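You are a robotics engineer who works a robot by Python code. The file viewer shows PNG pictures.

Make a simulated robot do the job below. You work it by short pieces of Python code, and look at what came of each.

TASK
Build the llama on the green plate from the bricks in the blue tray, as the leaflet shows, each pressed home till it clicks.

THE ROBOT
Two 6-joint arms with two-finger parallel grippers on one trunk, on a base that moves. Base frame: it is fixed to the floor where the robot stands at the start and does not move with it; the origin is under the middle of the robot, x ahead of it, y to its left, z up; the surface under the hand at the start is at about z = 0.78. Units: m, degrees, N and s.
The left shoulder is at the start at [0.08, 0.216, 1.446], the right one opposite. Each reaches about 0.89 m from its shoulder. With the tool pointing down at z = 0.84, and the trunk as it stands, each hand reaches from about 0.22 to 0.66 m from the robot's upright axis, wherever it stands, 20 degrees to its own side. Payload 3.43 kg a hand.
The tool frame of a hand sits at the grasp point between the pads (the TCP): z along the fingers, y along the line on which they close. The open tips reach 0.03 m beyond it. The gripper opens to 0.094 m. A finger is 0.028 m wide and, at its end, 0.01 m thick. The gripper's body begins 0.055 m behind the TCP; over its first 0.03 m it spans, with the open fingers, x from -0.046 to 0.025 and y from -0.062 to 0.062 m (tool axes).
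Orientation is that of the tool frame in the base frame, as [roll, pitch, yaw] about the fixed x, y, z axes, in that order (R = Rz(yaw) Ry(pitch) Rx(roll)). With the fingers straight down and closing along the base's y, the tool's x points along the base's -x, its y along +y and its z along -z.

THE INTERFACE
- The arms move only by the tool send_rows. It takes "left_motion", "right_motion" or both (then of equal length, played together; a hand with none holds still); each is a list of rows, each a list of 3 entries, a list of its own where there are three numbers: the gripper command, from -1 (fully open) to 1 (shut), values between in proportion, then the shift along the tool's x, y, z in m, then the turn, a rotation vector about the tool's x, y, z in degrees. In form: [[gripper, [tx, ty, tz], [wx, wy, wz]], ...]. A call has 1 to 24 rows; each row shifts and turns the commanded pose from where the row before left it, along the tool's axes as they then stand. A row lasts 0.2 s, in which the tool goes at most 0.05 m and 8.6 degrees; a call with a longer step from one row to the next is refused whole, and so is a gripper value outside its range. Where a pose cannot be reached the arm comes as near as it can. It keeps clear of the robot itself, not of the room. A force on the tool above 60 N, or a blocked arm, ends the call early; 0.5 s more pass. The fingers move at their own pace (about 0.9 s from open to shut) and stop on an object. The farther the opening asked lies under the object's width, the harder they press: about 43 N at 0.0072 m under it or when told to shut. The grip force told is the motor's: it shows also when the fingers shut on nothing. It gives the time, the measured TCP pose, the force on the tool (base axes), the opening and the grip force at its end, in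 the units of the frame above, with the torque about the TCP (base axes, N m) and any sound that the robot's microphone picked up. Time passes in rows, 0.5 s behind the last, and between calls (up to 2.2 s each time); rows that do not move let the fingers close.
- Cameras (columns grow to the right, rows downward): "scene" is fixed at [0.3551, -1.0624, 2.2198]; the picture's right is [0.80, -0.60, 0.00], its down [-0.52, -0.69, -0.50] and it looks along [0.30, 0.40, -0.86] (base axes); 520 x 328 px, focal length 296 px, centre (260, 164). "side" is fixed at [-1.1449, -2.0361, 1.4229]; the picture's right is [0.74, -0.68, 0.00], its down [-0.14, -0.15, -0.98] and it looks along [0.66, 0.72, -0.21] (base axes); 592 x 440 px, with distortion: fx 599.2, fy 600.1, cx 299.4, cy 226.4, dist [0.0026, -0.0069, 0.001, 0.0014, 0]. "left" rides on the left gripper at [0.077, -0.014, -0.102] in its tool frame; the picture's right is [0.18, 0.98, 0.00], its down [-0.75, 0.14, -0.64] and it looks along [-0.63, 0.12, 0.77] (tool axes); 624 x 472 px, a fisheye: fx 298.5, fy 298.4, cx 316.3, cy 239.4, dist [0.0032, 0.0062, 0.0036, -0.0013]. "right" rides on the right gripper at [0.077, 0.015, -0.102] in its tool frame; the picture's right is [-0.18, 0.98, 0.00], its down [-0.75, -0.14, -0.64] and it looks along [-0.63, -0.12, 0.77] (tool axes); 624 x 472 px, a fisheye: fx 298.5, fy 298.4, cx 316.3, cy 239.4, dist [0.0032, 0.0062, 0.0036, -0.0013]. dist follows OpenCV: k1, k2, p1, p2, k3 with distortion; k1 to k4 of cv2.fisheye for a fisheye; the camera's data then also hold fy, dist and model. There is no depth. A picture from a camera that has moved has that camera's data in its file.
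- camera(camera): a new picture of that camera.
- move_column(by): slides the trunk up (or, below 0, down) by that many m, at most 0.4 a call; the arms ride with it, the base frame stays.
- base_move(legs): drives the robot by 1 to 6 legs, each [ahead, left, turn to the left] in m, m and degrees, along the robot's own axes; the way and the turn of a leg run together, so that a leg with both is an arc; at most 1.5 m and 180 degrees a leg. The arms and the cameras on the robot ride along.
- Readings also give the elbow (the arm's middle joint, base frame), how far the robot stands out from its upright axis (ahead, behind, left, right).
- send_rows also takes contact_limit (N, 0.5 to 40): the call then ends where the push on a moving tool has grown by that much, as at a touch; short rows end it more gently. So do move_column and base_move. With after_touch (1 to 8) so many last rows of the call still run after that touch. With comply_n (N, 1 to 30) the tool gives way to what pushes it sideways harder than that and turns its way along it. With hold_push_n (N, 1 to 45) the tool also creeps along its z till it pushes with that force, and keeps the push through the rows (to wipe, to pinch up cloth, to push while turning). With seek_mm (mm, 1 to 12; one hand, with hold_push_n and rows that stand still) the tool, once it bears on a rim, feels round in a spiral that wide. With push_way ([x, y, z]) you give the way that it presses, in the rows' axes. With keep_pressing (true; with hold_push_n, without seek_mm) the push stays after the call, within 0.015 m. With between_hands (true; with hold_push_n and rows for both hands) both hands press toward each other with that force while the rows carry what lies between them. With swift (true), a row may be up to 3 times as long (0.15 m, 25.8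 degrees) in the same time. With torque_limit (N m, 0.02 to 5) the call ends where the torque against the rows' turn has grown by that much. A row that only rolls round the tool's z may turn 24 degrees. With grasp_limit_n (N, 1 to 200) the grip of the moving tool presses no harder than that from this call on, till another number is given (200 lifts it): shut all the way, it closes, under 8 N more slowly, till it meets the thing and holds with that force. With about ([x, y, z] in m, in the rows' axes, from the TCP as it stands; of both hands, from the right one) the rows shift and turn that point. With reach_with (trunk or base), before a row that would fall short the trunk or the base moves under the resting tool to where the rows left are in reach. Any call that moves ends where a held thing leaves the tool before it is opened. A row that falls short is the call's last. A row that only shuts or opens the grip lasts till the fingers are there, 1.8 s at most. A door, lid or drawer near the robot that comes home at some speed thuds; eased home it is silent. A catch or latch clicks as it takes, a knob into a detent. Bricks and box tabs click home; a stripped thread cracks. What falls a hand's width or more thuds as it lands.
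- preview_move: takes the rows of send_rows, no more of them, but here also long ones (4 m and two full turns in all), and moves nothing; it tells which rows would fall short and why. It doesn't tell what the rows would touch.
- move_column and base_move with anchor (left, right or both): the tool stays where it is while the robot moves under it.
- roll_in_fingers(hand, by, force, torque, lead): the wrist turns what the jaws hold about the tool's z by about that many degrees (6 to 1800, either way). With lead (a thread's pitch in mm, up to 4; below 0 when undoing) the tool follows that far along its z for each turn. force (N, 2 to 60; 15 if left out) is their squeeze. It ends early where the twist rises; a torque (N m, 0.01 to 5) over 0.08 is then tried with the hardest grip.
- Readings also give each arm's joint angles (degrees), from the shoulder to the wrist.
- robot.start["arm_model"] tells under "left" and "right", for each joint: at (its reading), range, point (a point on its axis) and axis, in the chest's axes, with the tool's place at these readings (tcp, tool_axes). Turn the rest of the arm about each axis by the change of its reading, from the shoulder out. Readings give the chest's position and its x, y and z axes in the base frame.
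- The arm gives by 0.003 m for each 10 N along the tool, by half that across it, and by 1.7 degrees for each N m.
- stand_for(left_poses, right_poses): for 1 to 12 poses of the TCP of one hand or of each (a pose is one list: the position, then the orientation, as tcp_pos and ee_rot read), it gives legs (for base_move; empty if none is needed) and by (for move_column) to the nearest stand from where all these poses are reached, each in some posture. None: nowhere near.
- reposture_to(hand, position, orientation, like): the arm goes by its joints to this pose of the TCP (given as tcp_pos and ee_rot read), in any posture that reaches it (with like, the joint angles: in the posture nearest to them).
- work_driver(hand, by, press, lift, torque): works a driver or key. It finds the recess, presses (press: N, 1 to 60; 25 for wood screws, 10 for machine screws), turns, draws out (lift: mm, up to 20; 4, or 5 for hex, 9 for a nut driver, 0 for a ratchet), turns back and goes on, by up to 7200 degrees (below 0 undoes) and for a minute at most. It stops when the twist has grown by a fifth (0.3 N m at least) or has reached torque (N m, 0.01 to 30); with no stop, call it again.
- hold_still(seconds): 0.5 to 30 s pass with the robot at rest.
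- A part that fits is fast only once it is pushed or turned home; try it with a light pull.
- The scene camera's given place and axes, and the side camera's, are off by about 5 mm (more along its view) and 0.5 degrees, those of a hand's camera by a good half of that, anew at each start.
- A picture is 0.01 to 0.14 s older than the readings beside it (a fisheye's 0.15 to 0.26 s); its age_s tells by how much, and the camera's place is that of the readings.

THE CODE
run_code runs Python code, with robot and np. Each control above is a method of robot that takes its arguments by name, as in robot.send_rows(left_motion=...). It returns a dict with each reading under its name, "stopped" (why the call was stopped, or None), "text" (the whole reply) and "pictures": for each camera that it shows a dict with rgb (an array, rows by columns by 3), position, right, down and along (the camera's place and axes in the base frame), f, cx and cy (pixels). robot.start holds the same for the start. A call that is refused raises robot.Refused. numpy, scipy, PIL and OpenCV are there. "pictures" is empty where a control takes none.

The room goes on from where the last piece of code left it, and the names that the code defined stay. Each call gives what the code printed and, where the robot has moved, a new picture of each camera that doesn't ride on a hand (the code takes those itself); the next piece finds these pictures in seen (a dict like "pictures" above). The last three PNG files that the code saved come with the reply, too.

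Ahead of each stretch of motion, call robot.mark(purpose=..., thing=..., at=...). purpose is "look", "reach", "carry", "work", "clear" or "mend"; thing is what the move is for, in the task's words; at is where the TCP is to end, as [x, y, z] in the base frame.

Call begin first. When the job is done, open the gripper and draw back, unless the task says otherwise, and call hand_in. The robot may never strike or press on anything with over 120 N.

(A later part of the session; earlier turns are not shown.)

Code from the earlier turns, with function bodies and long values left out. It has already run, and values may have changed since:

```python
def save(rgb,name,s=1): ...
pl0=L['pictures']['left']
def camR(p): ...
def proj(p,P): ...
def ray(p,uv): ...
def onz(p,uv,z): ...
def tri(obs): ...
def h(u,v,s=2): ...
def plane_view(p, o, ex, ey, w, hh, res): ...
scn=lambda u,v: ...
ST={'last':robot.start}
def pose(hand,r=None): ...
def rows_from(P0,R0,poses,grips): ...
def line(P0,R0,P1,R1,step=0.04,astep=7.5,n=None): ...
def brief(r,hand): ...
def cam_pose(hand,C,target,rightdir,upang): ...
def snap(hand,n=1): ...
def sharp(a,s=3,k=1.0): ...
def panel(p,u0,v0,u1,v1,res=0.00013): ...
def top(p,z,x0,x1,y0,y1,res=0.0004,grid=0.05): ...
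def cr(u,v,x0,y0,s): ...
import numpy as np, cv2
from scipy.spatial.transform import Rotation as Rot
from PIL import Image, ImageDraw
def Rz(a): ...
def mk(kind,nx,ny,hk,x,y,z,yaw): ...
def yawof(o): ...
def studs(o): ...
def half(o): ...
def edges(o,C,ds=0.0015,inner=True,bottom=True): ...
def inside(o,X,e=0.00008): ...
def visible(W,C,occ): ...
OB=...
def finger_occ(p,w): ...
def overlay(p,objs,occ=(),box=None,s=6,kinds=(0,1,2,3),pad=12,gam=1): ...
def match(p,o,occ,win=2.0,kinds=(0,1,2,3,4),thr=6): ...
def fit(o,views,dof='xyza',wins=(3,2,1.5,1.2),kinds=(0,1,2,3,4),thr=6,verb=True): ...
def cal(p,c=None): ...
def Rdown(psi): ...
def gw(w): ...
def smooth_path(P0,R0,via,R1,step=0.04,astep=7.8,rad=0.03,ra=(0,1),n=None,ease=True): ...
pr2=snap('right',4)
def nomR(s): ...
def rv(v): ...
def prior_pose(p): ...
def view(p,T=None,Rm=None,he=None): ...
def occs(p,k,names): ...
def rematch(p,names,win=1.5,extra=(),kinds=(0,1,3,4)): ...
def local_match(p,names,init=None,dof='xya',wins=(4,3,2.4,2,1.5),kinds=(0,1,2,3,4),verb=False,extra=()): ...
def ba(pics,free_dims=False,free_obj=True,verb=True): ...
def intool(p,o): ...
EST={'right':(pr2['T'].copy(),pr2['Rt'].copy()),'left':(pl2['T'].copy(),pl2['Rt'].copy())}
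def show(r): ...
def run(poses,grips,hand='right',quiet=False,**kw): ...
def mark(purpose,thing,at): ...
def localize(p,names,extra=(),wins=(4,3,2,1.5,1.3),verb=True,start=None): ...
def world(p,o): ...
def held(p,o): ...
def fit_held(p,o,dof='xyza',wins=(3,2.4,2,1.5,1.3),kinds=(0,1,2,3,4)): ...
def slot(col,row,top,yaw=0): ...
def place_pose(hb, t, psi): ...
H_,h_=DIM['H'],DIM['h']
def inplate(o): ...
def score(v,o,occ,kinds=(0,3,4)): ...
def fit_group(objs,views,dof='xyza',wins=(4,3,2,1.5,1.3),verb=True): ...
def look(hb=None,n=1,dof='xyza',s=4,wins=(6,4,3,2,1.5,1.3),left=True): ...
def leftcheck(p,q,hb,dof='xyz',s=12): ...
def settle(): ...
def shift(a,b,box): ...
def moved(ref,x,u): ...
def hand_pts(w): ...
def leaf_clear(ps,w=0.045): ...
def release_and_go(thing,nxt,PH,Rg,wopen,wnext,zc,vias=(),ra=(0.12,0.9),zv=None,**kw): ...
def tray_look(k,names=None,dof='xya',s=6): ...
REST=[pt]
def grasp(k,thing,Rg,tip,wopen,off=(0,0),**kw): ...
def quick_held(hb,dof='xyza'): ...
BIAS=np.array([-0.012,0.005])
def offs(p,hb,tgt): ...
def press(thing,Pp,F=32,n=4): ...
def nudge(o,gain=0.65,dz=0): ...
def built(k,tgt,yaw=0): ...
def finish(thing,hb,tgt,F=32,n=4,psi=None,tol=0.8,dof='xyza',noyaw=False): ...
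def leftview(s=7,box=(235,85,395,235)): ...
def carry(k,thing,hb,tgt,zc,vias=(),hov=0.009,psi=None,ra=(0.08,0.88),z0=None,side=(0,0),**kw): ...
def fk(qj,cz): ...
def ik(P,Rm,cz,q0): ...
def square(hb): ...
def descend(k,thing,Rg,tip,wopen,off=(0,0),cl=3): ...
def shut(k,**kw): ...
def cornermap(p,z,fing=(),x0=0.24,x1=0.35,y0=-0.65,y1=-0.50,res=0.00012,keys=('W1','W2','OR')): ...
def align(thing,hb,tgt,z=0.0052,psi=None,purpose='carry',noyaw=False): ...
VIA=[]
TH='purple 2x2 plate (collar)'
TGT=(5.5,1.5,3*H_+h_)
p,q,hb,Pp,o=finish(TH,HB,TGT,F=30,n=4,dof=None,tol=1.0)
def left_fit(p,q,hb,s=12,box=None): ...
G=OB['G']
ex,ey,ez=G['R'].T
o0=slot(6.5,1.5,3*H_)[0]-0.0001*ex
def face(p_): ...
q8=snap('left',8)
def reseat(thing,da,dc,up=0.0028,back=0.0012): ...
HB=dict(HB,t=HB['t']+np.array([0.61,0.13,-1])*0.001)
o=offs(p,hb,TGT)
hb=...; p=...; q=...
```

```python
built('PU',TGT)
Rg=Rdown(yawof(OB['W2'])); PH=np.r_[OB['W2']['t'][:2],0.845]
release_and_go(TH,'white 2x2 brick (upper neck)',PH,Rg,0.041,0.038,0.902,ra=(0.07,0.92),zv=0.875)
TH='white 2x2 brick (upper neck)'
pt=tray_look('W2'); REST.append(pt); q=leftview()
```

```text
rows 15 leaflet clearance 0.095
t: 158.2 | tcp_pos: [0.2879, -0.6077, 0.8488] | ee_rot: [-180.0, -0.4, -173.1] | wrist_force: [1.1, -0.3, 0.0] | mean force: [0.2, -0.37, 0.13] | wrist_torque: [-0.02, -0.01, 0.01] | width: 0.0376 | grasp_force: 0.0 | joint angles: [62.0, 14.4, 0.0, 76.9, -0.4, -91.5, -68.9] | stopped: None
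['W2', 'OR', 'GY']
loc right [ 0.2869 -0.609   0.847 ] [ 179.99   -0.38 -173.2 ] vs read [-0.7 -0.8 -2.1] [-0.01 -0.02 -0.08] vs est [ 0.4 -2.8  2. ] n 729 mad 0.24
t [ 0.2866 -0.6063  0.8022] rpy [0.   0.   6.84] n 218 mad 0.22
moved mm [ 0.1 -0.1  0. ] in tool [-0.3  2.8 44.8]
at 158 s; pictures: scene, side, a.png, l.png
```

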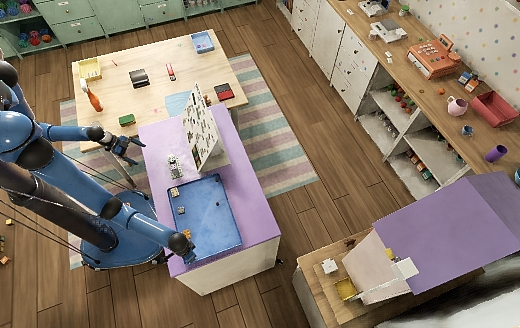

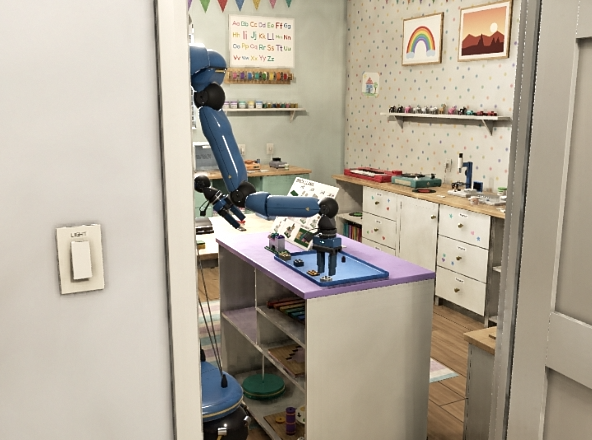

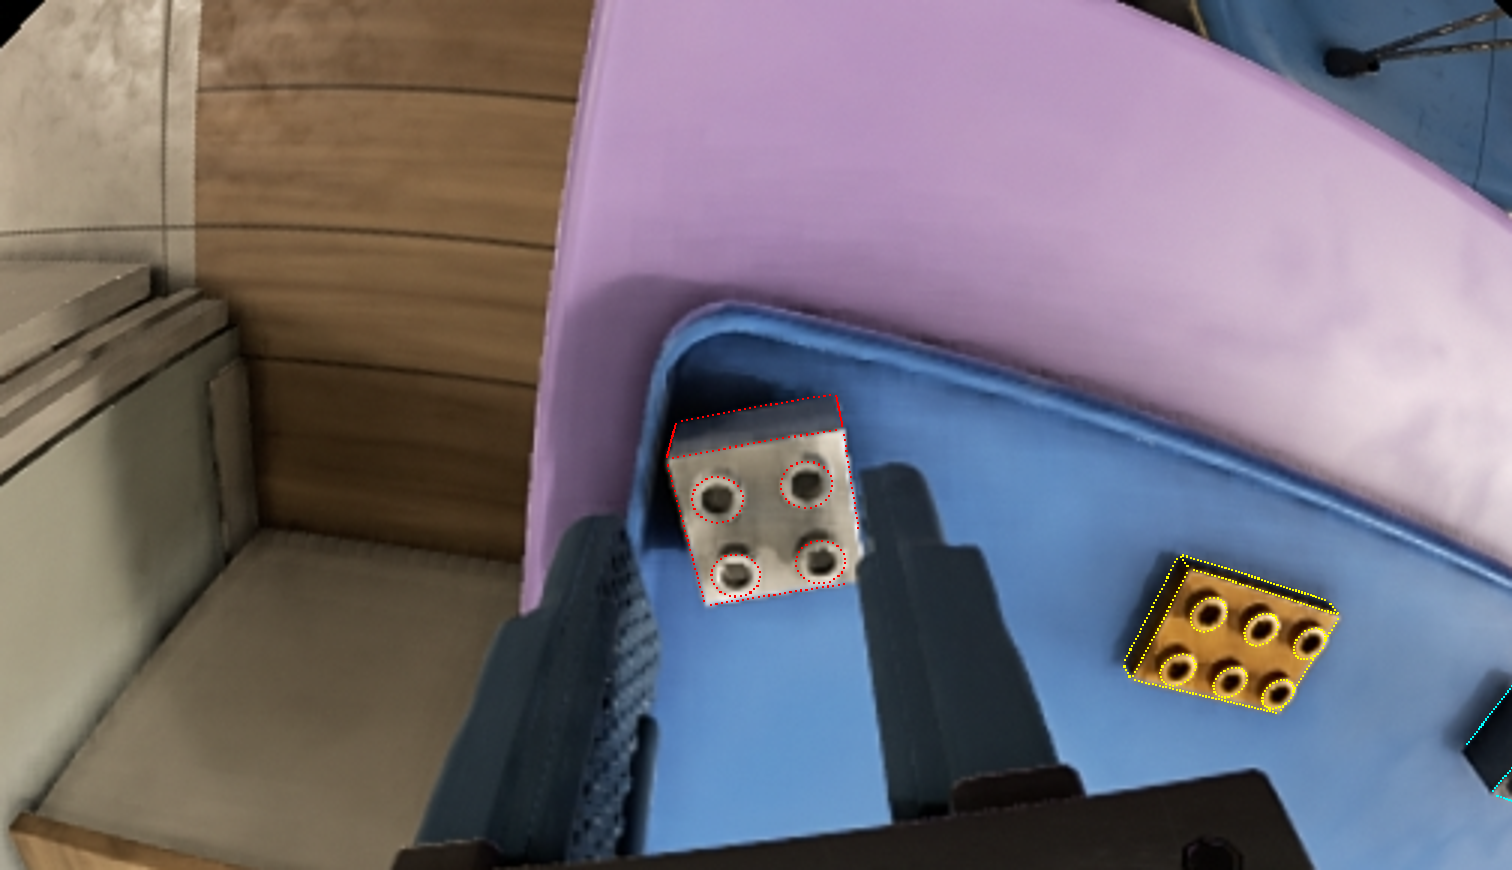

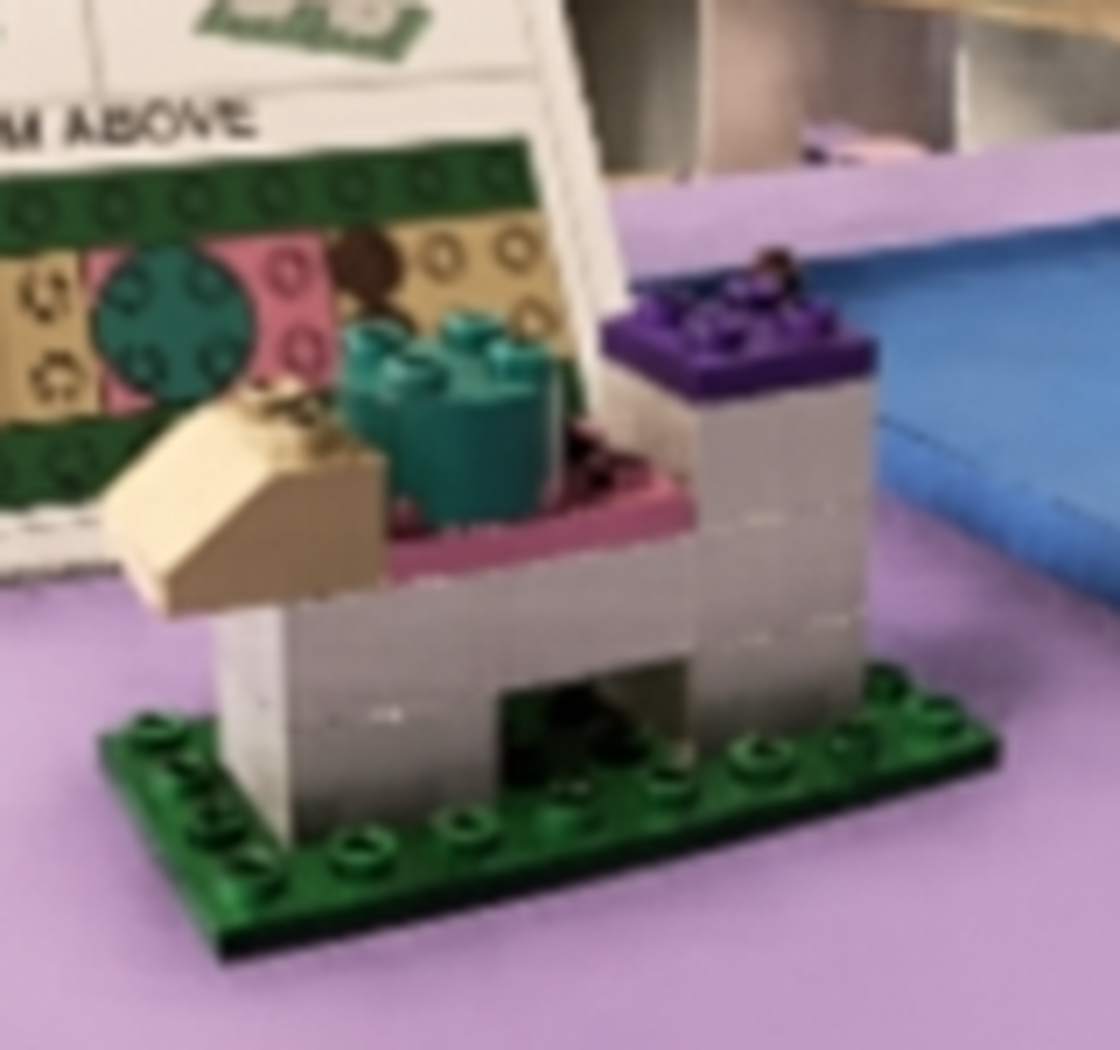

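```python
r=descend('W2',TH,Rdown(yawof(OB['W2'])),0.0138,0.038,off=(0,-0.0008))
assert not r['stopped'] and r['right_wrist_force'][2]<1.5
HB=shut('W2'); assert 0.028<ST['last']['right_width']<0.033
HB,pg=quick_held(square(HB),'xyz'); _=fit_held(pg,HB,'xyzrpa',wins=(1.5,1.3))
save(overlay(view(pg),[world(pg,HB)],finger_occ(view(pg),pg['w']),s=7,pad=35),'a.png')
```

```text
t: 159.4 | tcp_pos: [0.2876, -0.6039, 0.828] | ee_rot: [180.0, 0.3, -173.1] | wrist_force: [-0.1, -0.1, 0.4] | wrist_torque: [-0.04, 0.01, 0.01] | width: 0.0376 | grasp_force: 0.0 | joint angles: [62.0, 14.2, 0.0, 73.6, 0.3, -87.7, -68.9] | stopped: None
t: 160.2 | tcp_pos: [0.288, -0.6037, 0.8277] | ee_rot: [180.0, 0.3, -173.1] | wrist_force: [0.4, -0.3, 0.4] | mean force: [-0.02, 0.06, 0.16] | wrist_torque: [-0.02, 0.01, 0.0] | width: 0.0305 | grasp_force: 43.1 | joint angles: [61.9, 14.1, 0.0, 73.6, 0.3, -87.6, -68.9] | stopped: None
held mm [ 1.74  0.01 25.04] rot [0. 0. 0.]
held mm [ 1.78  0.05 24.96] rot [ 0.42 -0.06  0.31]
at 160 s; pictures: scene, side, a.png
```

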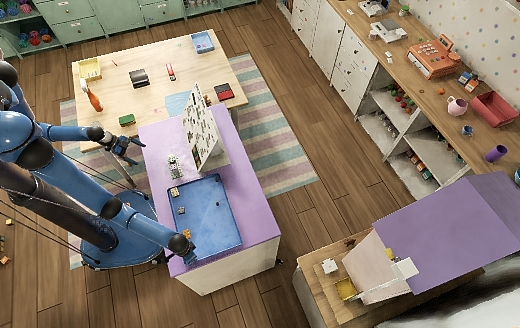

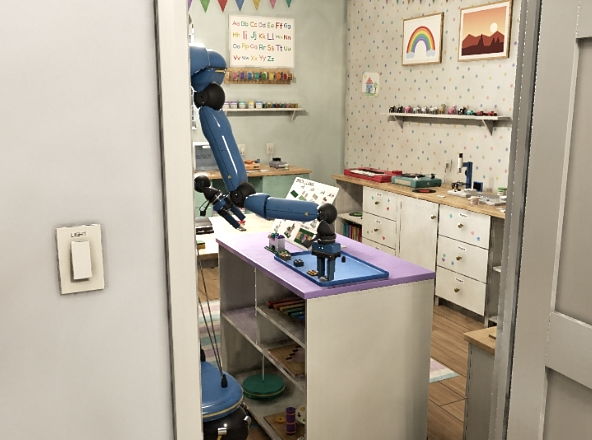

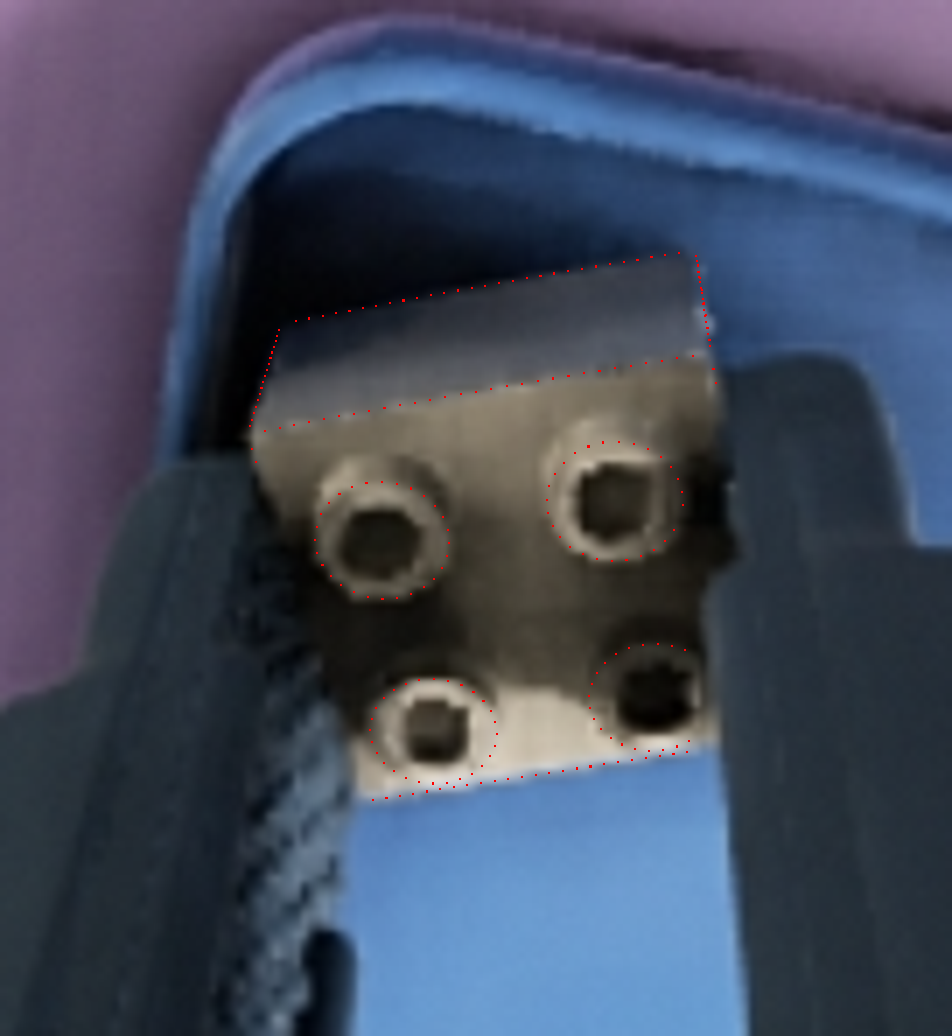

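```python
def align(thing,hb,tgt,z=0.0052,psi=None,purpose='carry',noyaw=False):
    R0=EST['right'][1]; Hh=half(hb)[2]; t=slot(tgt[0]+BIAS[0],tgt[1]+BIAS[1],tgt[2]-Hh)[0]
    e=0 if noyaw else (yawof(OB['G'])-yawof(dict(R=R0@hb['R']))+45)%90-45
    assert abs(e)<3
    Rp=Rz(e)@R0; Pp=t-Rp@(hb['t']-hb['R']@[0,0,Hh])
    ps=[(Pp+OB['G']['R']@np.array(v),Rp) for v in VIA]+[(Pp+[0,0,z],Rp)]
    mark(purpose,thing,Pp+[0,0,z]); run(ps,1,quiet=True); r=settle(); print('F',r.get('right_mean force',r['right_wrist_force'])); return Pp
T_,R_=prior_pose(pg); EST['right']=((EST['right'][0]+T_-[0,0,0.0015])/2,Rot.from_matrix([R_,EST['right'][1]]).mean().as_matrix())
TGT=(5.5,1.5,4*H_+h_)
carry('W2',TH,HB,TGT,0.922,z0=0.875,ra=(0.08,0.88))
p,q,hb=look(HB,dof='xyz'); o=offs(p,hb,TGT); print('offs',o); _=fit_held(p,hb,'xyzrpa',wins=(1.5,1.3))
```

```text
rows 16 leaflet clearance 0.104
t: 164.4 | tcp_pos: [0.4561, -0.1527, 0.9031] | ee_rot: [-179.9, 0.0, -105.8] | wrist_force: [-0.1, 1.1, -0.2] | mean force: [-0.3, -0.06, -0.26] | wrist_torque: [0.0, 0.01, 0.01] | width: 0.0305 | grasp_force: 43.7 | joint angles: [-9.3, 4.3, 0.0, 99.9, 0.1, -104.1, -64.9] | stopped: None
held mm [ 1.94  0.03 24.59] rot [-0.  0. -0.]
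group [ 0.4671 -0.1278  0.7865] [   0.      0.   -106.12] n 786 mad 0.27
vs est [-0.9  1.2 -1.3]
in plate: col 5.397 row 1.362 bottom 72.16 mm [   0.     -0.03 -179.81]
offs [-1.4829 -2.2764  8.1649  0.19  ]
held mm [ 1.92  0.06 24.66] rot [0.78 0.12 0.62]
at 164 s; pictures: scene, side, a.png
```

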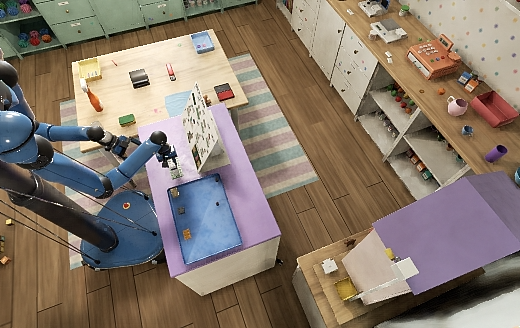

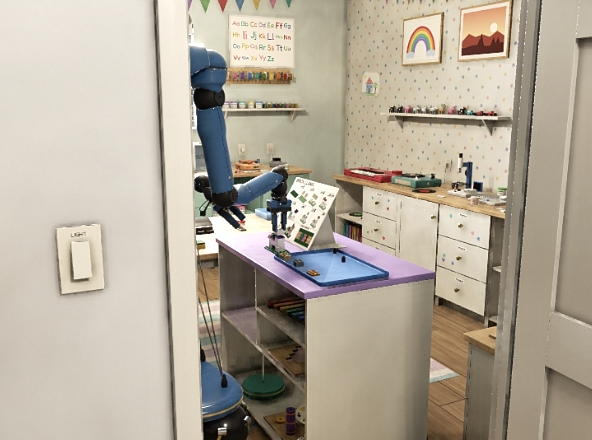

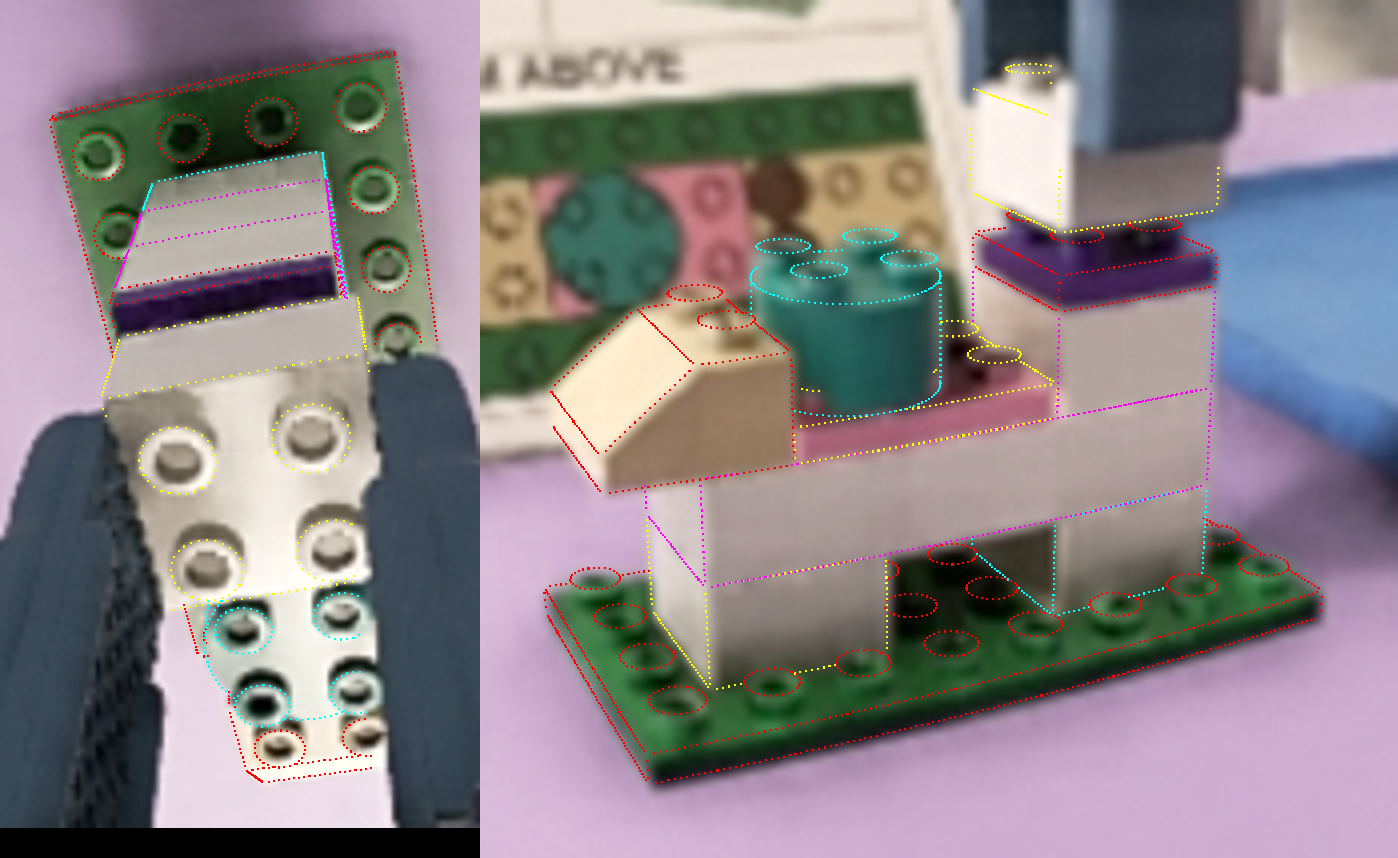

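```python
HB=hb; p,q,hb,Pp,o=finish(TH,HB,TGT,F=30,n=4,dof='xyz',tol=0.7); left_fit(p,q,hb,s=12)
```

```text
F [0.14, -0.39, 0.11]
held mm [ 1.87 -0.06 24.79] rot [-0.  0. -0.]
group [ 0.4668 -0.1275  0.7859] [   0.      0.   -106.02] n 777 mad 0.31
vs est [-0.1 -0.   0.5]
in plate: col 5.495 row 1.530 bottom 69.91 mm [  -0.02   -0.05 -179.91]
offs [0.0828 0.409  5.9077 0.09  ]
t: 166.9 | tcp_pos: [0.4582, -0.156, 0.8948] | ee_rot: [-179.8, 0.1, -106.0] | wrist_force: [-2.7, -2.2, 25.5] | mean force: [-1.68, -1.09, 13.71] | wrist_torque: [-0.05, 0.22, 0.0] | width: 0.0305 | grasp_force: 43.0 | joint angles: [-8.9, 4.8, 0.0, 97.4, 0.1, -102.1, -65.2] | heard: click | stopped: None
t: 167.8 | tcp_pos: [0.4584, -0.1559, 0.8949] | ee_rot: [-179.9, 0.0, -105.8] | wrist_force: [-0.1, 0.0, 0.6] | mean force: [-1.18, -0.67, 7.8] | wrist_torque: [-0.03, -0.04, 0.01] | width: 0.0305 | grasp_force: 43.0 | joint angles: [-9.0, 4.5, 0.0, 98.1, 0.1, -102.4, -65.2] | stopped: None
click True
held mm [ 1.99  0.02 24.5 ] rot [ 0.  0. -0.]
group [ 0.4661 -0.1271  0.7876] [   0.      0.   -105.48] n 773 mad 0.29
vs est [ 0.2  0.3 -2.4]
in plate: col 5.467 row 1.526 bottom 63.55 mm [ -0.11  -0.03 179.65]
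offs [-0.3634  0.352  -0.4515 -0.35  ]
at 168 s; pictures: scene, side, a.png, b.png
```

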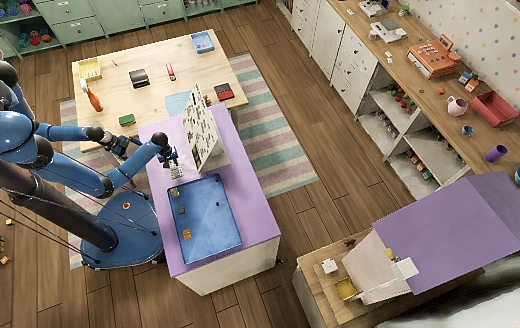

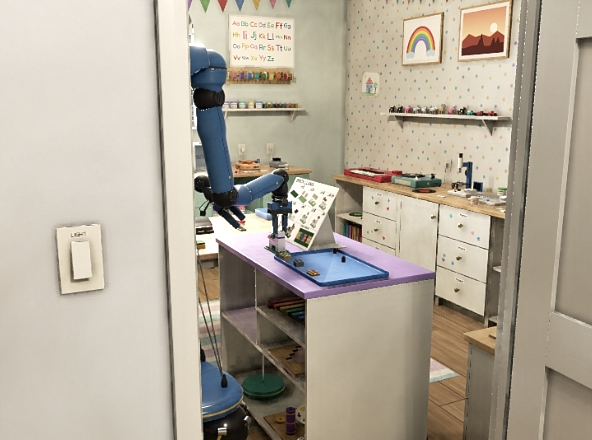

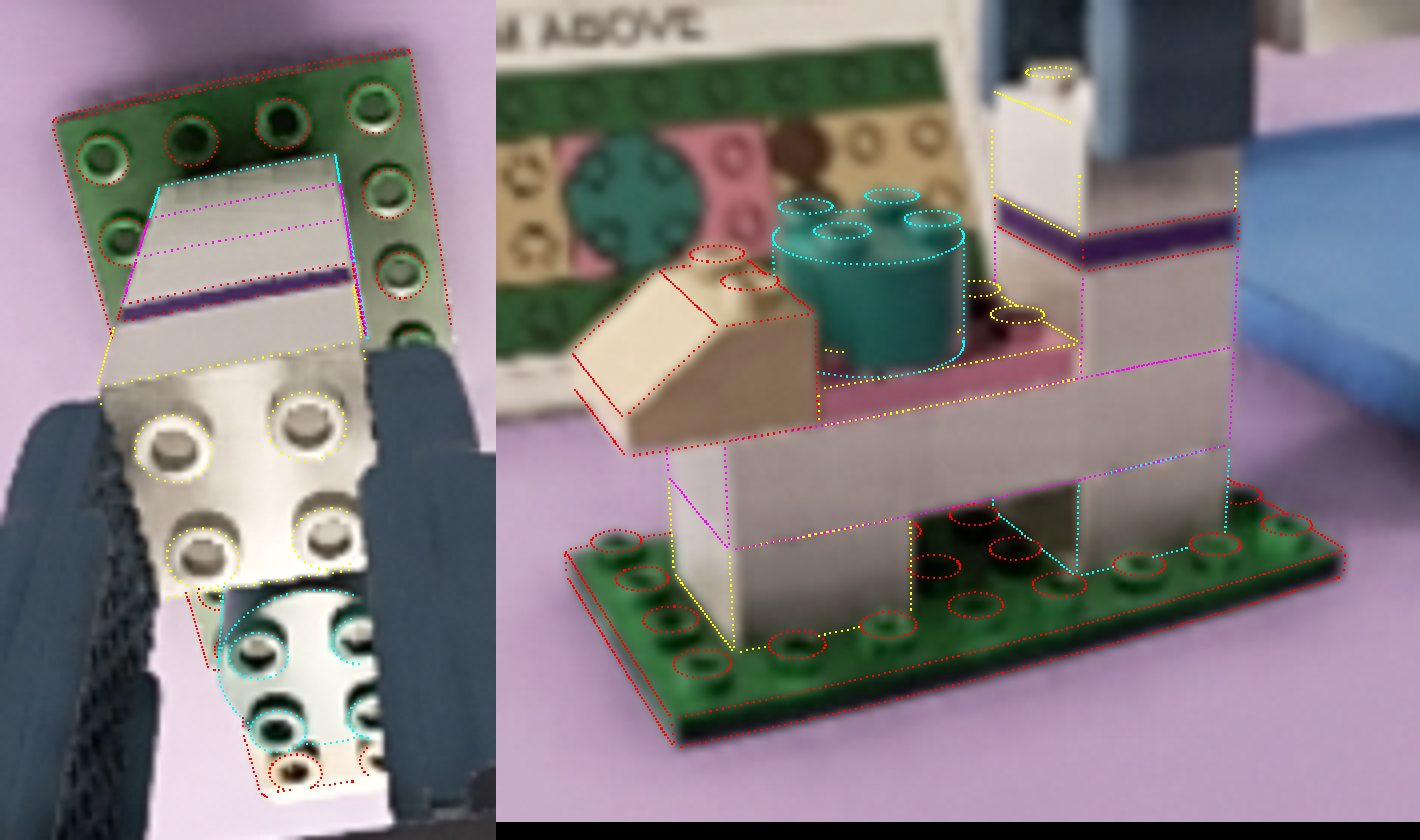

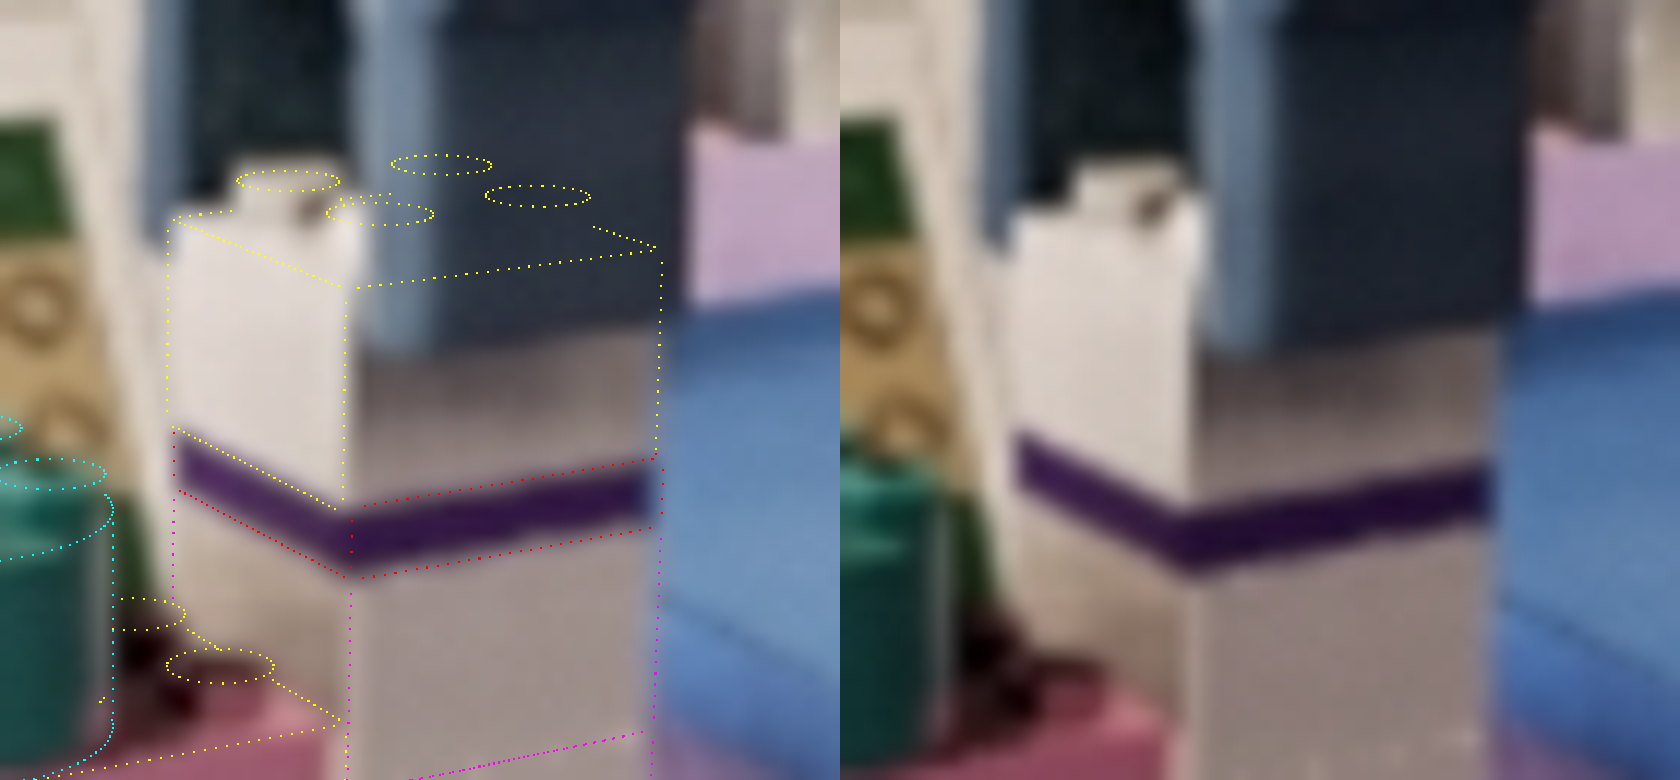

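```python
built('W2',TGT); BIAS[:]=[-0.025,0.012]
Rg=Rdown(yawof(OB['HD'])+180)
fg=[(OB['HD']['t']-Rg@[d,0,0],Rg,0.036,c) for d,c in ((0.004,(0,255,0)),(0.008,(255,255,0)))]
save(np.hstack([cornermap(x,0.7965,fg,0.335,0.44,-0.32,-0.21,0.00015,keys=('HD',)) for x in (pr2,pl0)]),'a.png')
for psi in (-60,-30,-15,0,30,60,75,90,120,165):
    print(psi,[leaf_clear([(np.r_[OB['E2']['t'][:2],z],Rdown(psi))],0.025) for z in (0.82,0.86)])
```

```text
-60 [np.float64(0.005), np.float64(0.013)]
-30 [np.float64(0.008), np.float64(0.008)]
-15 [np.float64(0.013), np.float64(0.013)]
0 [np.float64(0.003), np.float64(0.003)]
30 [np.float64(0.0), np.float64(0.0)]
60 [np.float64(0.019), np.float64(0.023)]
75 [np.float64(0.029), np.float64(0.029)]
90 [np.float64(0.014), np.float64(0.014)]
120 [np.float64(0.0), np.float64(0.0)]
165 [np.float64(0.013), np.float64(0.013)]
at 168 s; pictures: a.png
```

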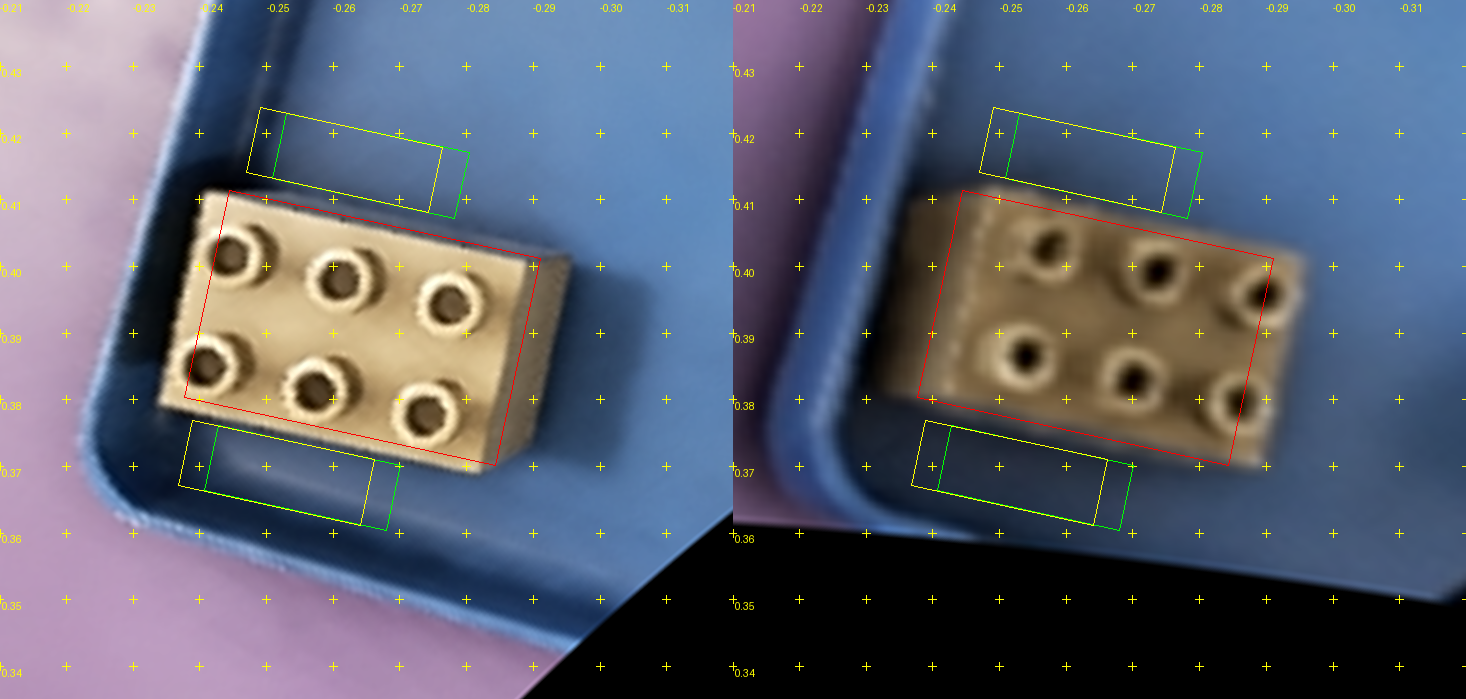

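```python
PH=np.r_[OB['HD']['t'][:2],0.845]-Rg@[0.0065,0,0]
release_and_go(TH,'tan 2x3 brick (head)',PH,Rg,0.040,0.036,0.92,ra=(0.1,0.9),zv=0.895)
TH='tan 2x3 brick (head)'
pt=tray_look('HD'); REST.append(pt); q=leftview(6,(225,85,395,255))
```

```text
rows 7 leaflet clearance 0.104
t: 170.9 | tcp_pos: [0.3913, -0.2588, 0.8476] | ee_rot: [179.8, 0.1, -102.5] | wrist_force: [-0.3, -0.2, -0.5] | mean force: [-0.51, 0.03, 0.15] | wrist_torque: [0.02, -0.03, 0.01] | width: 0.0365 | grasp_force: 0.0 | joint angles: [8.0, -6.5, 0.0, 101.9, 0.2, -95.7, -85.4] | stopped: None
['HD', 'E2']
loc right [ 0.3913 -0.258   0.8477] [ 179.75    0.19 -102.43] vs read [-0.8  0.4 -0.6] [0.03 0.07 0.03] vs est [-1.   0.   2.7] n 421 mad 0.32
t [ 0.3909 -0.2644  0.8022] rpy [   0.      0.   -102.29] n 327 mad 0.3
moved mm [0. 0. 0.] in tool [ 6.5 -1.2 45.5]
at 171 s; pictures: scene, side, a.png, l.png
```

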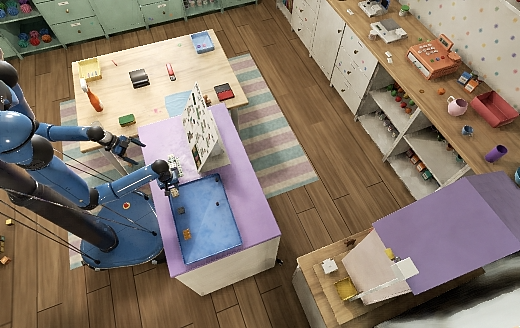

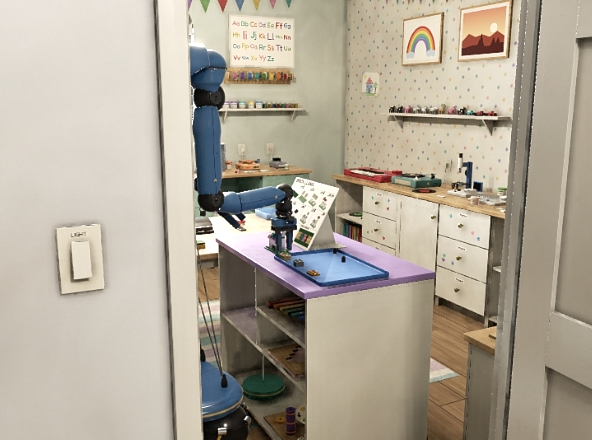

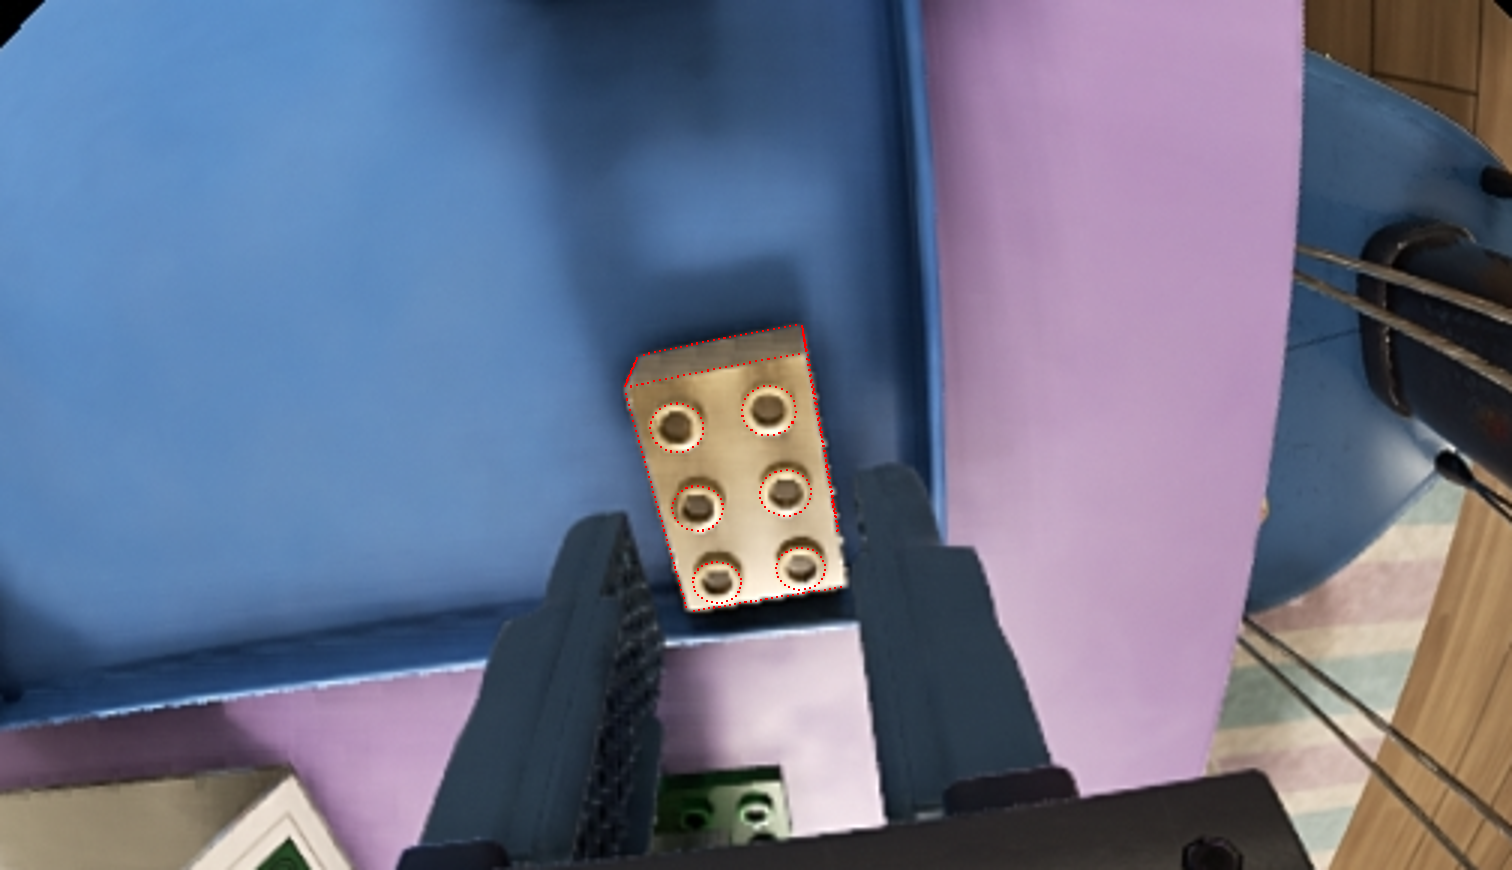

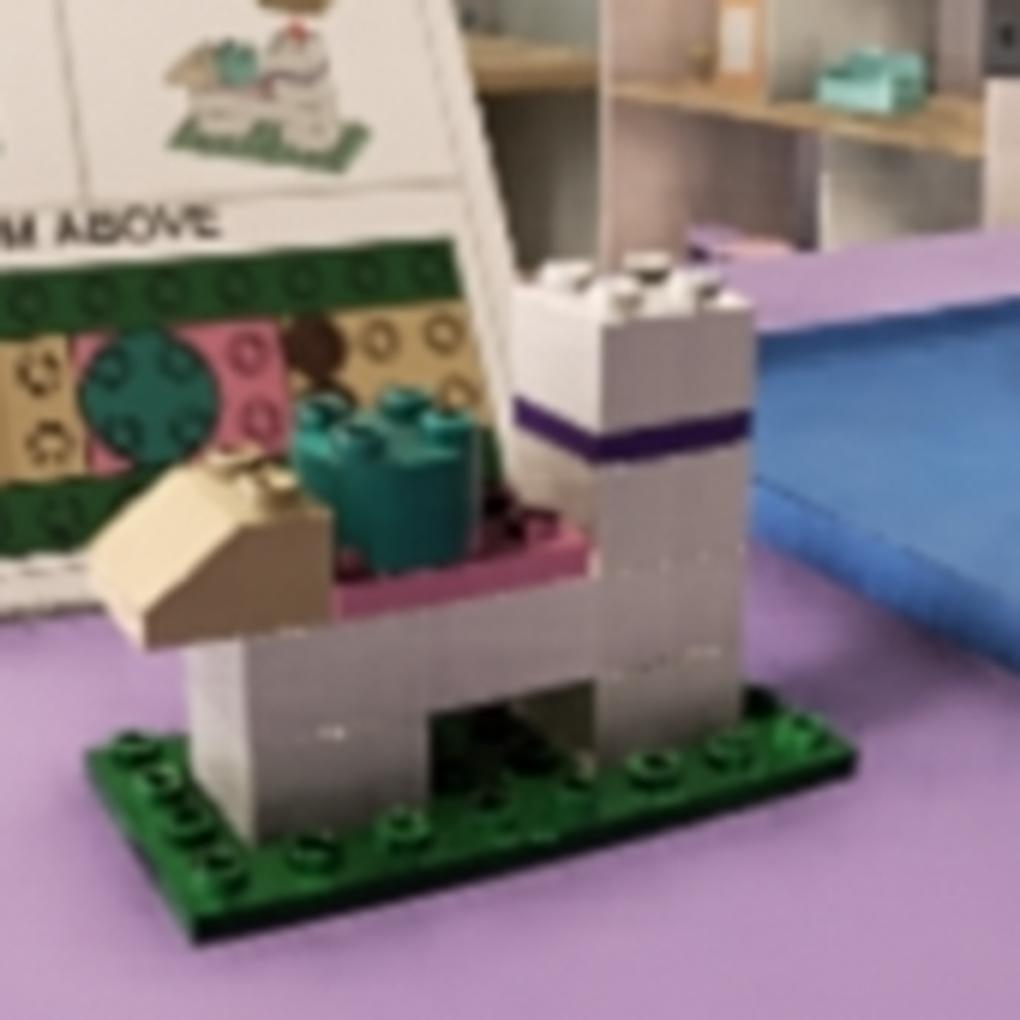

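```python
r=descend('HD',TH,Rot.from_matrix([Rdown(yawof(OB['HD'])+180),Rz(0.14)@pt['Rt']]).mean().as_matrix(),0.008,0.036,off=(0.0065,0),cl=4)
assert not r['stopped']
HB=shut('HD'); assert 0.028<ST['last']['right_width']<0.033
HB,pg=quick_held(square(HB),'xyz'); TGT=(6,1.5,5*H_+h_)
assert np.linalg.norm(HB['t']-[0.0065,0,0.0186])<0.0035
carry('HD',TH,HB,TGT,0.936,z0=0.912,ra=(0.1,0.88))
p,q,hb=look(HB,dof='xyz'); o=offs(p,hb,TGT); print('offs',o); _=fit_held(p,hb,'xyzrpa',wins=(1.5,1.3)); left_fit(p,q,hb,s=12)
```

```text
t: 172.4 | tcp_pos: [0.3928, -0.2581, 0.8205] | ee_rot: [-179.8, 0.0, -102.6] | wrist_force: [-0.4, 0.6, -0.1] | wrist_torque: [0.0, -0.01, 0.0] | width: 0.0365 | grasp_force: 0.1 | joint angles: [7.8, -6.3, 0.0, 96.6, 0.0, -90.2, -85.2] | stopped: None
t: 173.0 | tcp_pos: [0.393, -0.2581, 0.8203] | ee_rot: [-179.8, 0.0, -102.6] | wrist_force: [0.3, 0.4, 0.9] | mean force: [-0.21, 0.22, -0.03] | wrist_torque: [0.01, -0.01, 0.03] | width: 0.0302 | grasp_force: 42.9 | joint angles: [7.8, -6.2, 0.0, 96.6, 0.0, -90.1, -85.2] | stopped: None
held mm [ 6.69  0.08 16.73] rot [   0.    0. -180.]
rows 8 leaflet clearance 0.109
t: 175.6 | tcp_pos: [0.4583, -0.1586, 0.9121] | ee_rot: [-179.8, -0.1, -105.4] | wrist_force: [-0.1, -0.3, -0.3] | mean force: [-0.23, 0.42, -0.29] | wrist_torque: [0.0, -0.01, -0.01] | width: 0.0302 | grasp_force: 43.1 | joint angles: [-8.5, 4.6, 0.0, 101.2, -0.2, -105.6, -66.2] | stopped: None
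held mm [ 6.46 -0.05 17.22] rot [   0.    0. -180.]
group [ 0.466  -0.1267  0.7882] [   0.      0.   -105.57] n 674 mad 0.21
vs est [ 0.4  0.1 -3.4]
in plate: col 5.999 row 1.557 bottom 88.34 mm [ 0.1  -0.06  0.15]
offs [0.3834 0.7253 5.1436 0.15  ]
held mm [ 6.5  -0.03 17.15] rot [  -0.71    0.15 -179.95]
at 176 s; pictures: scene, side, a.png, b.png
```

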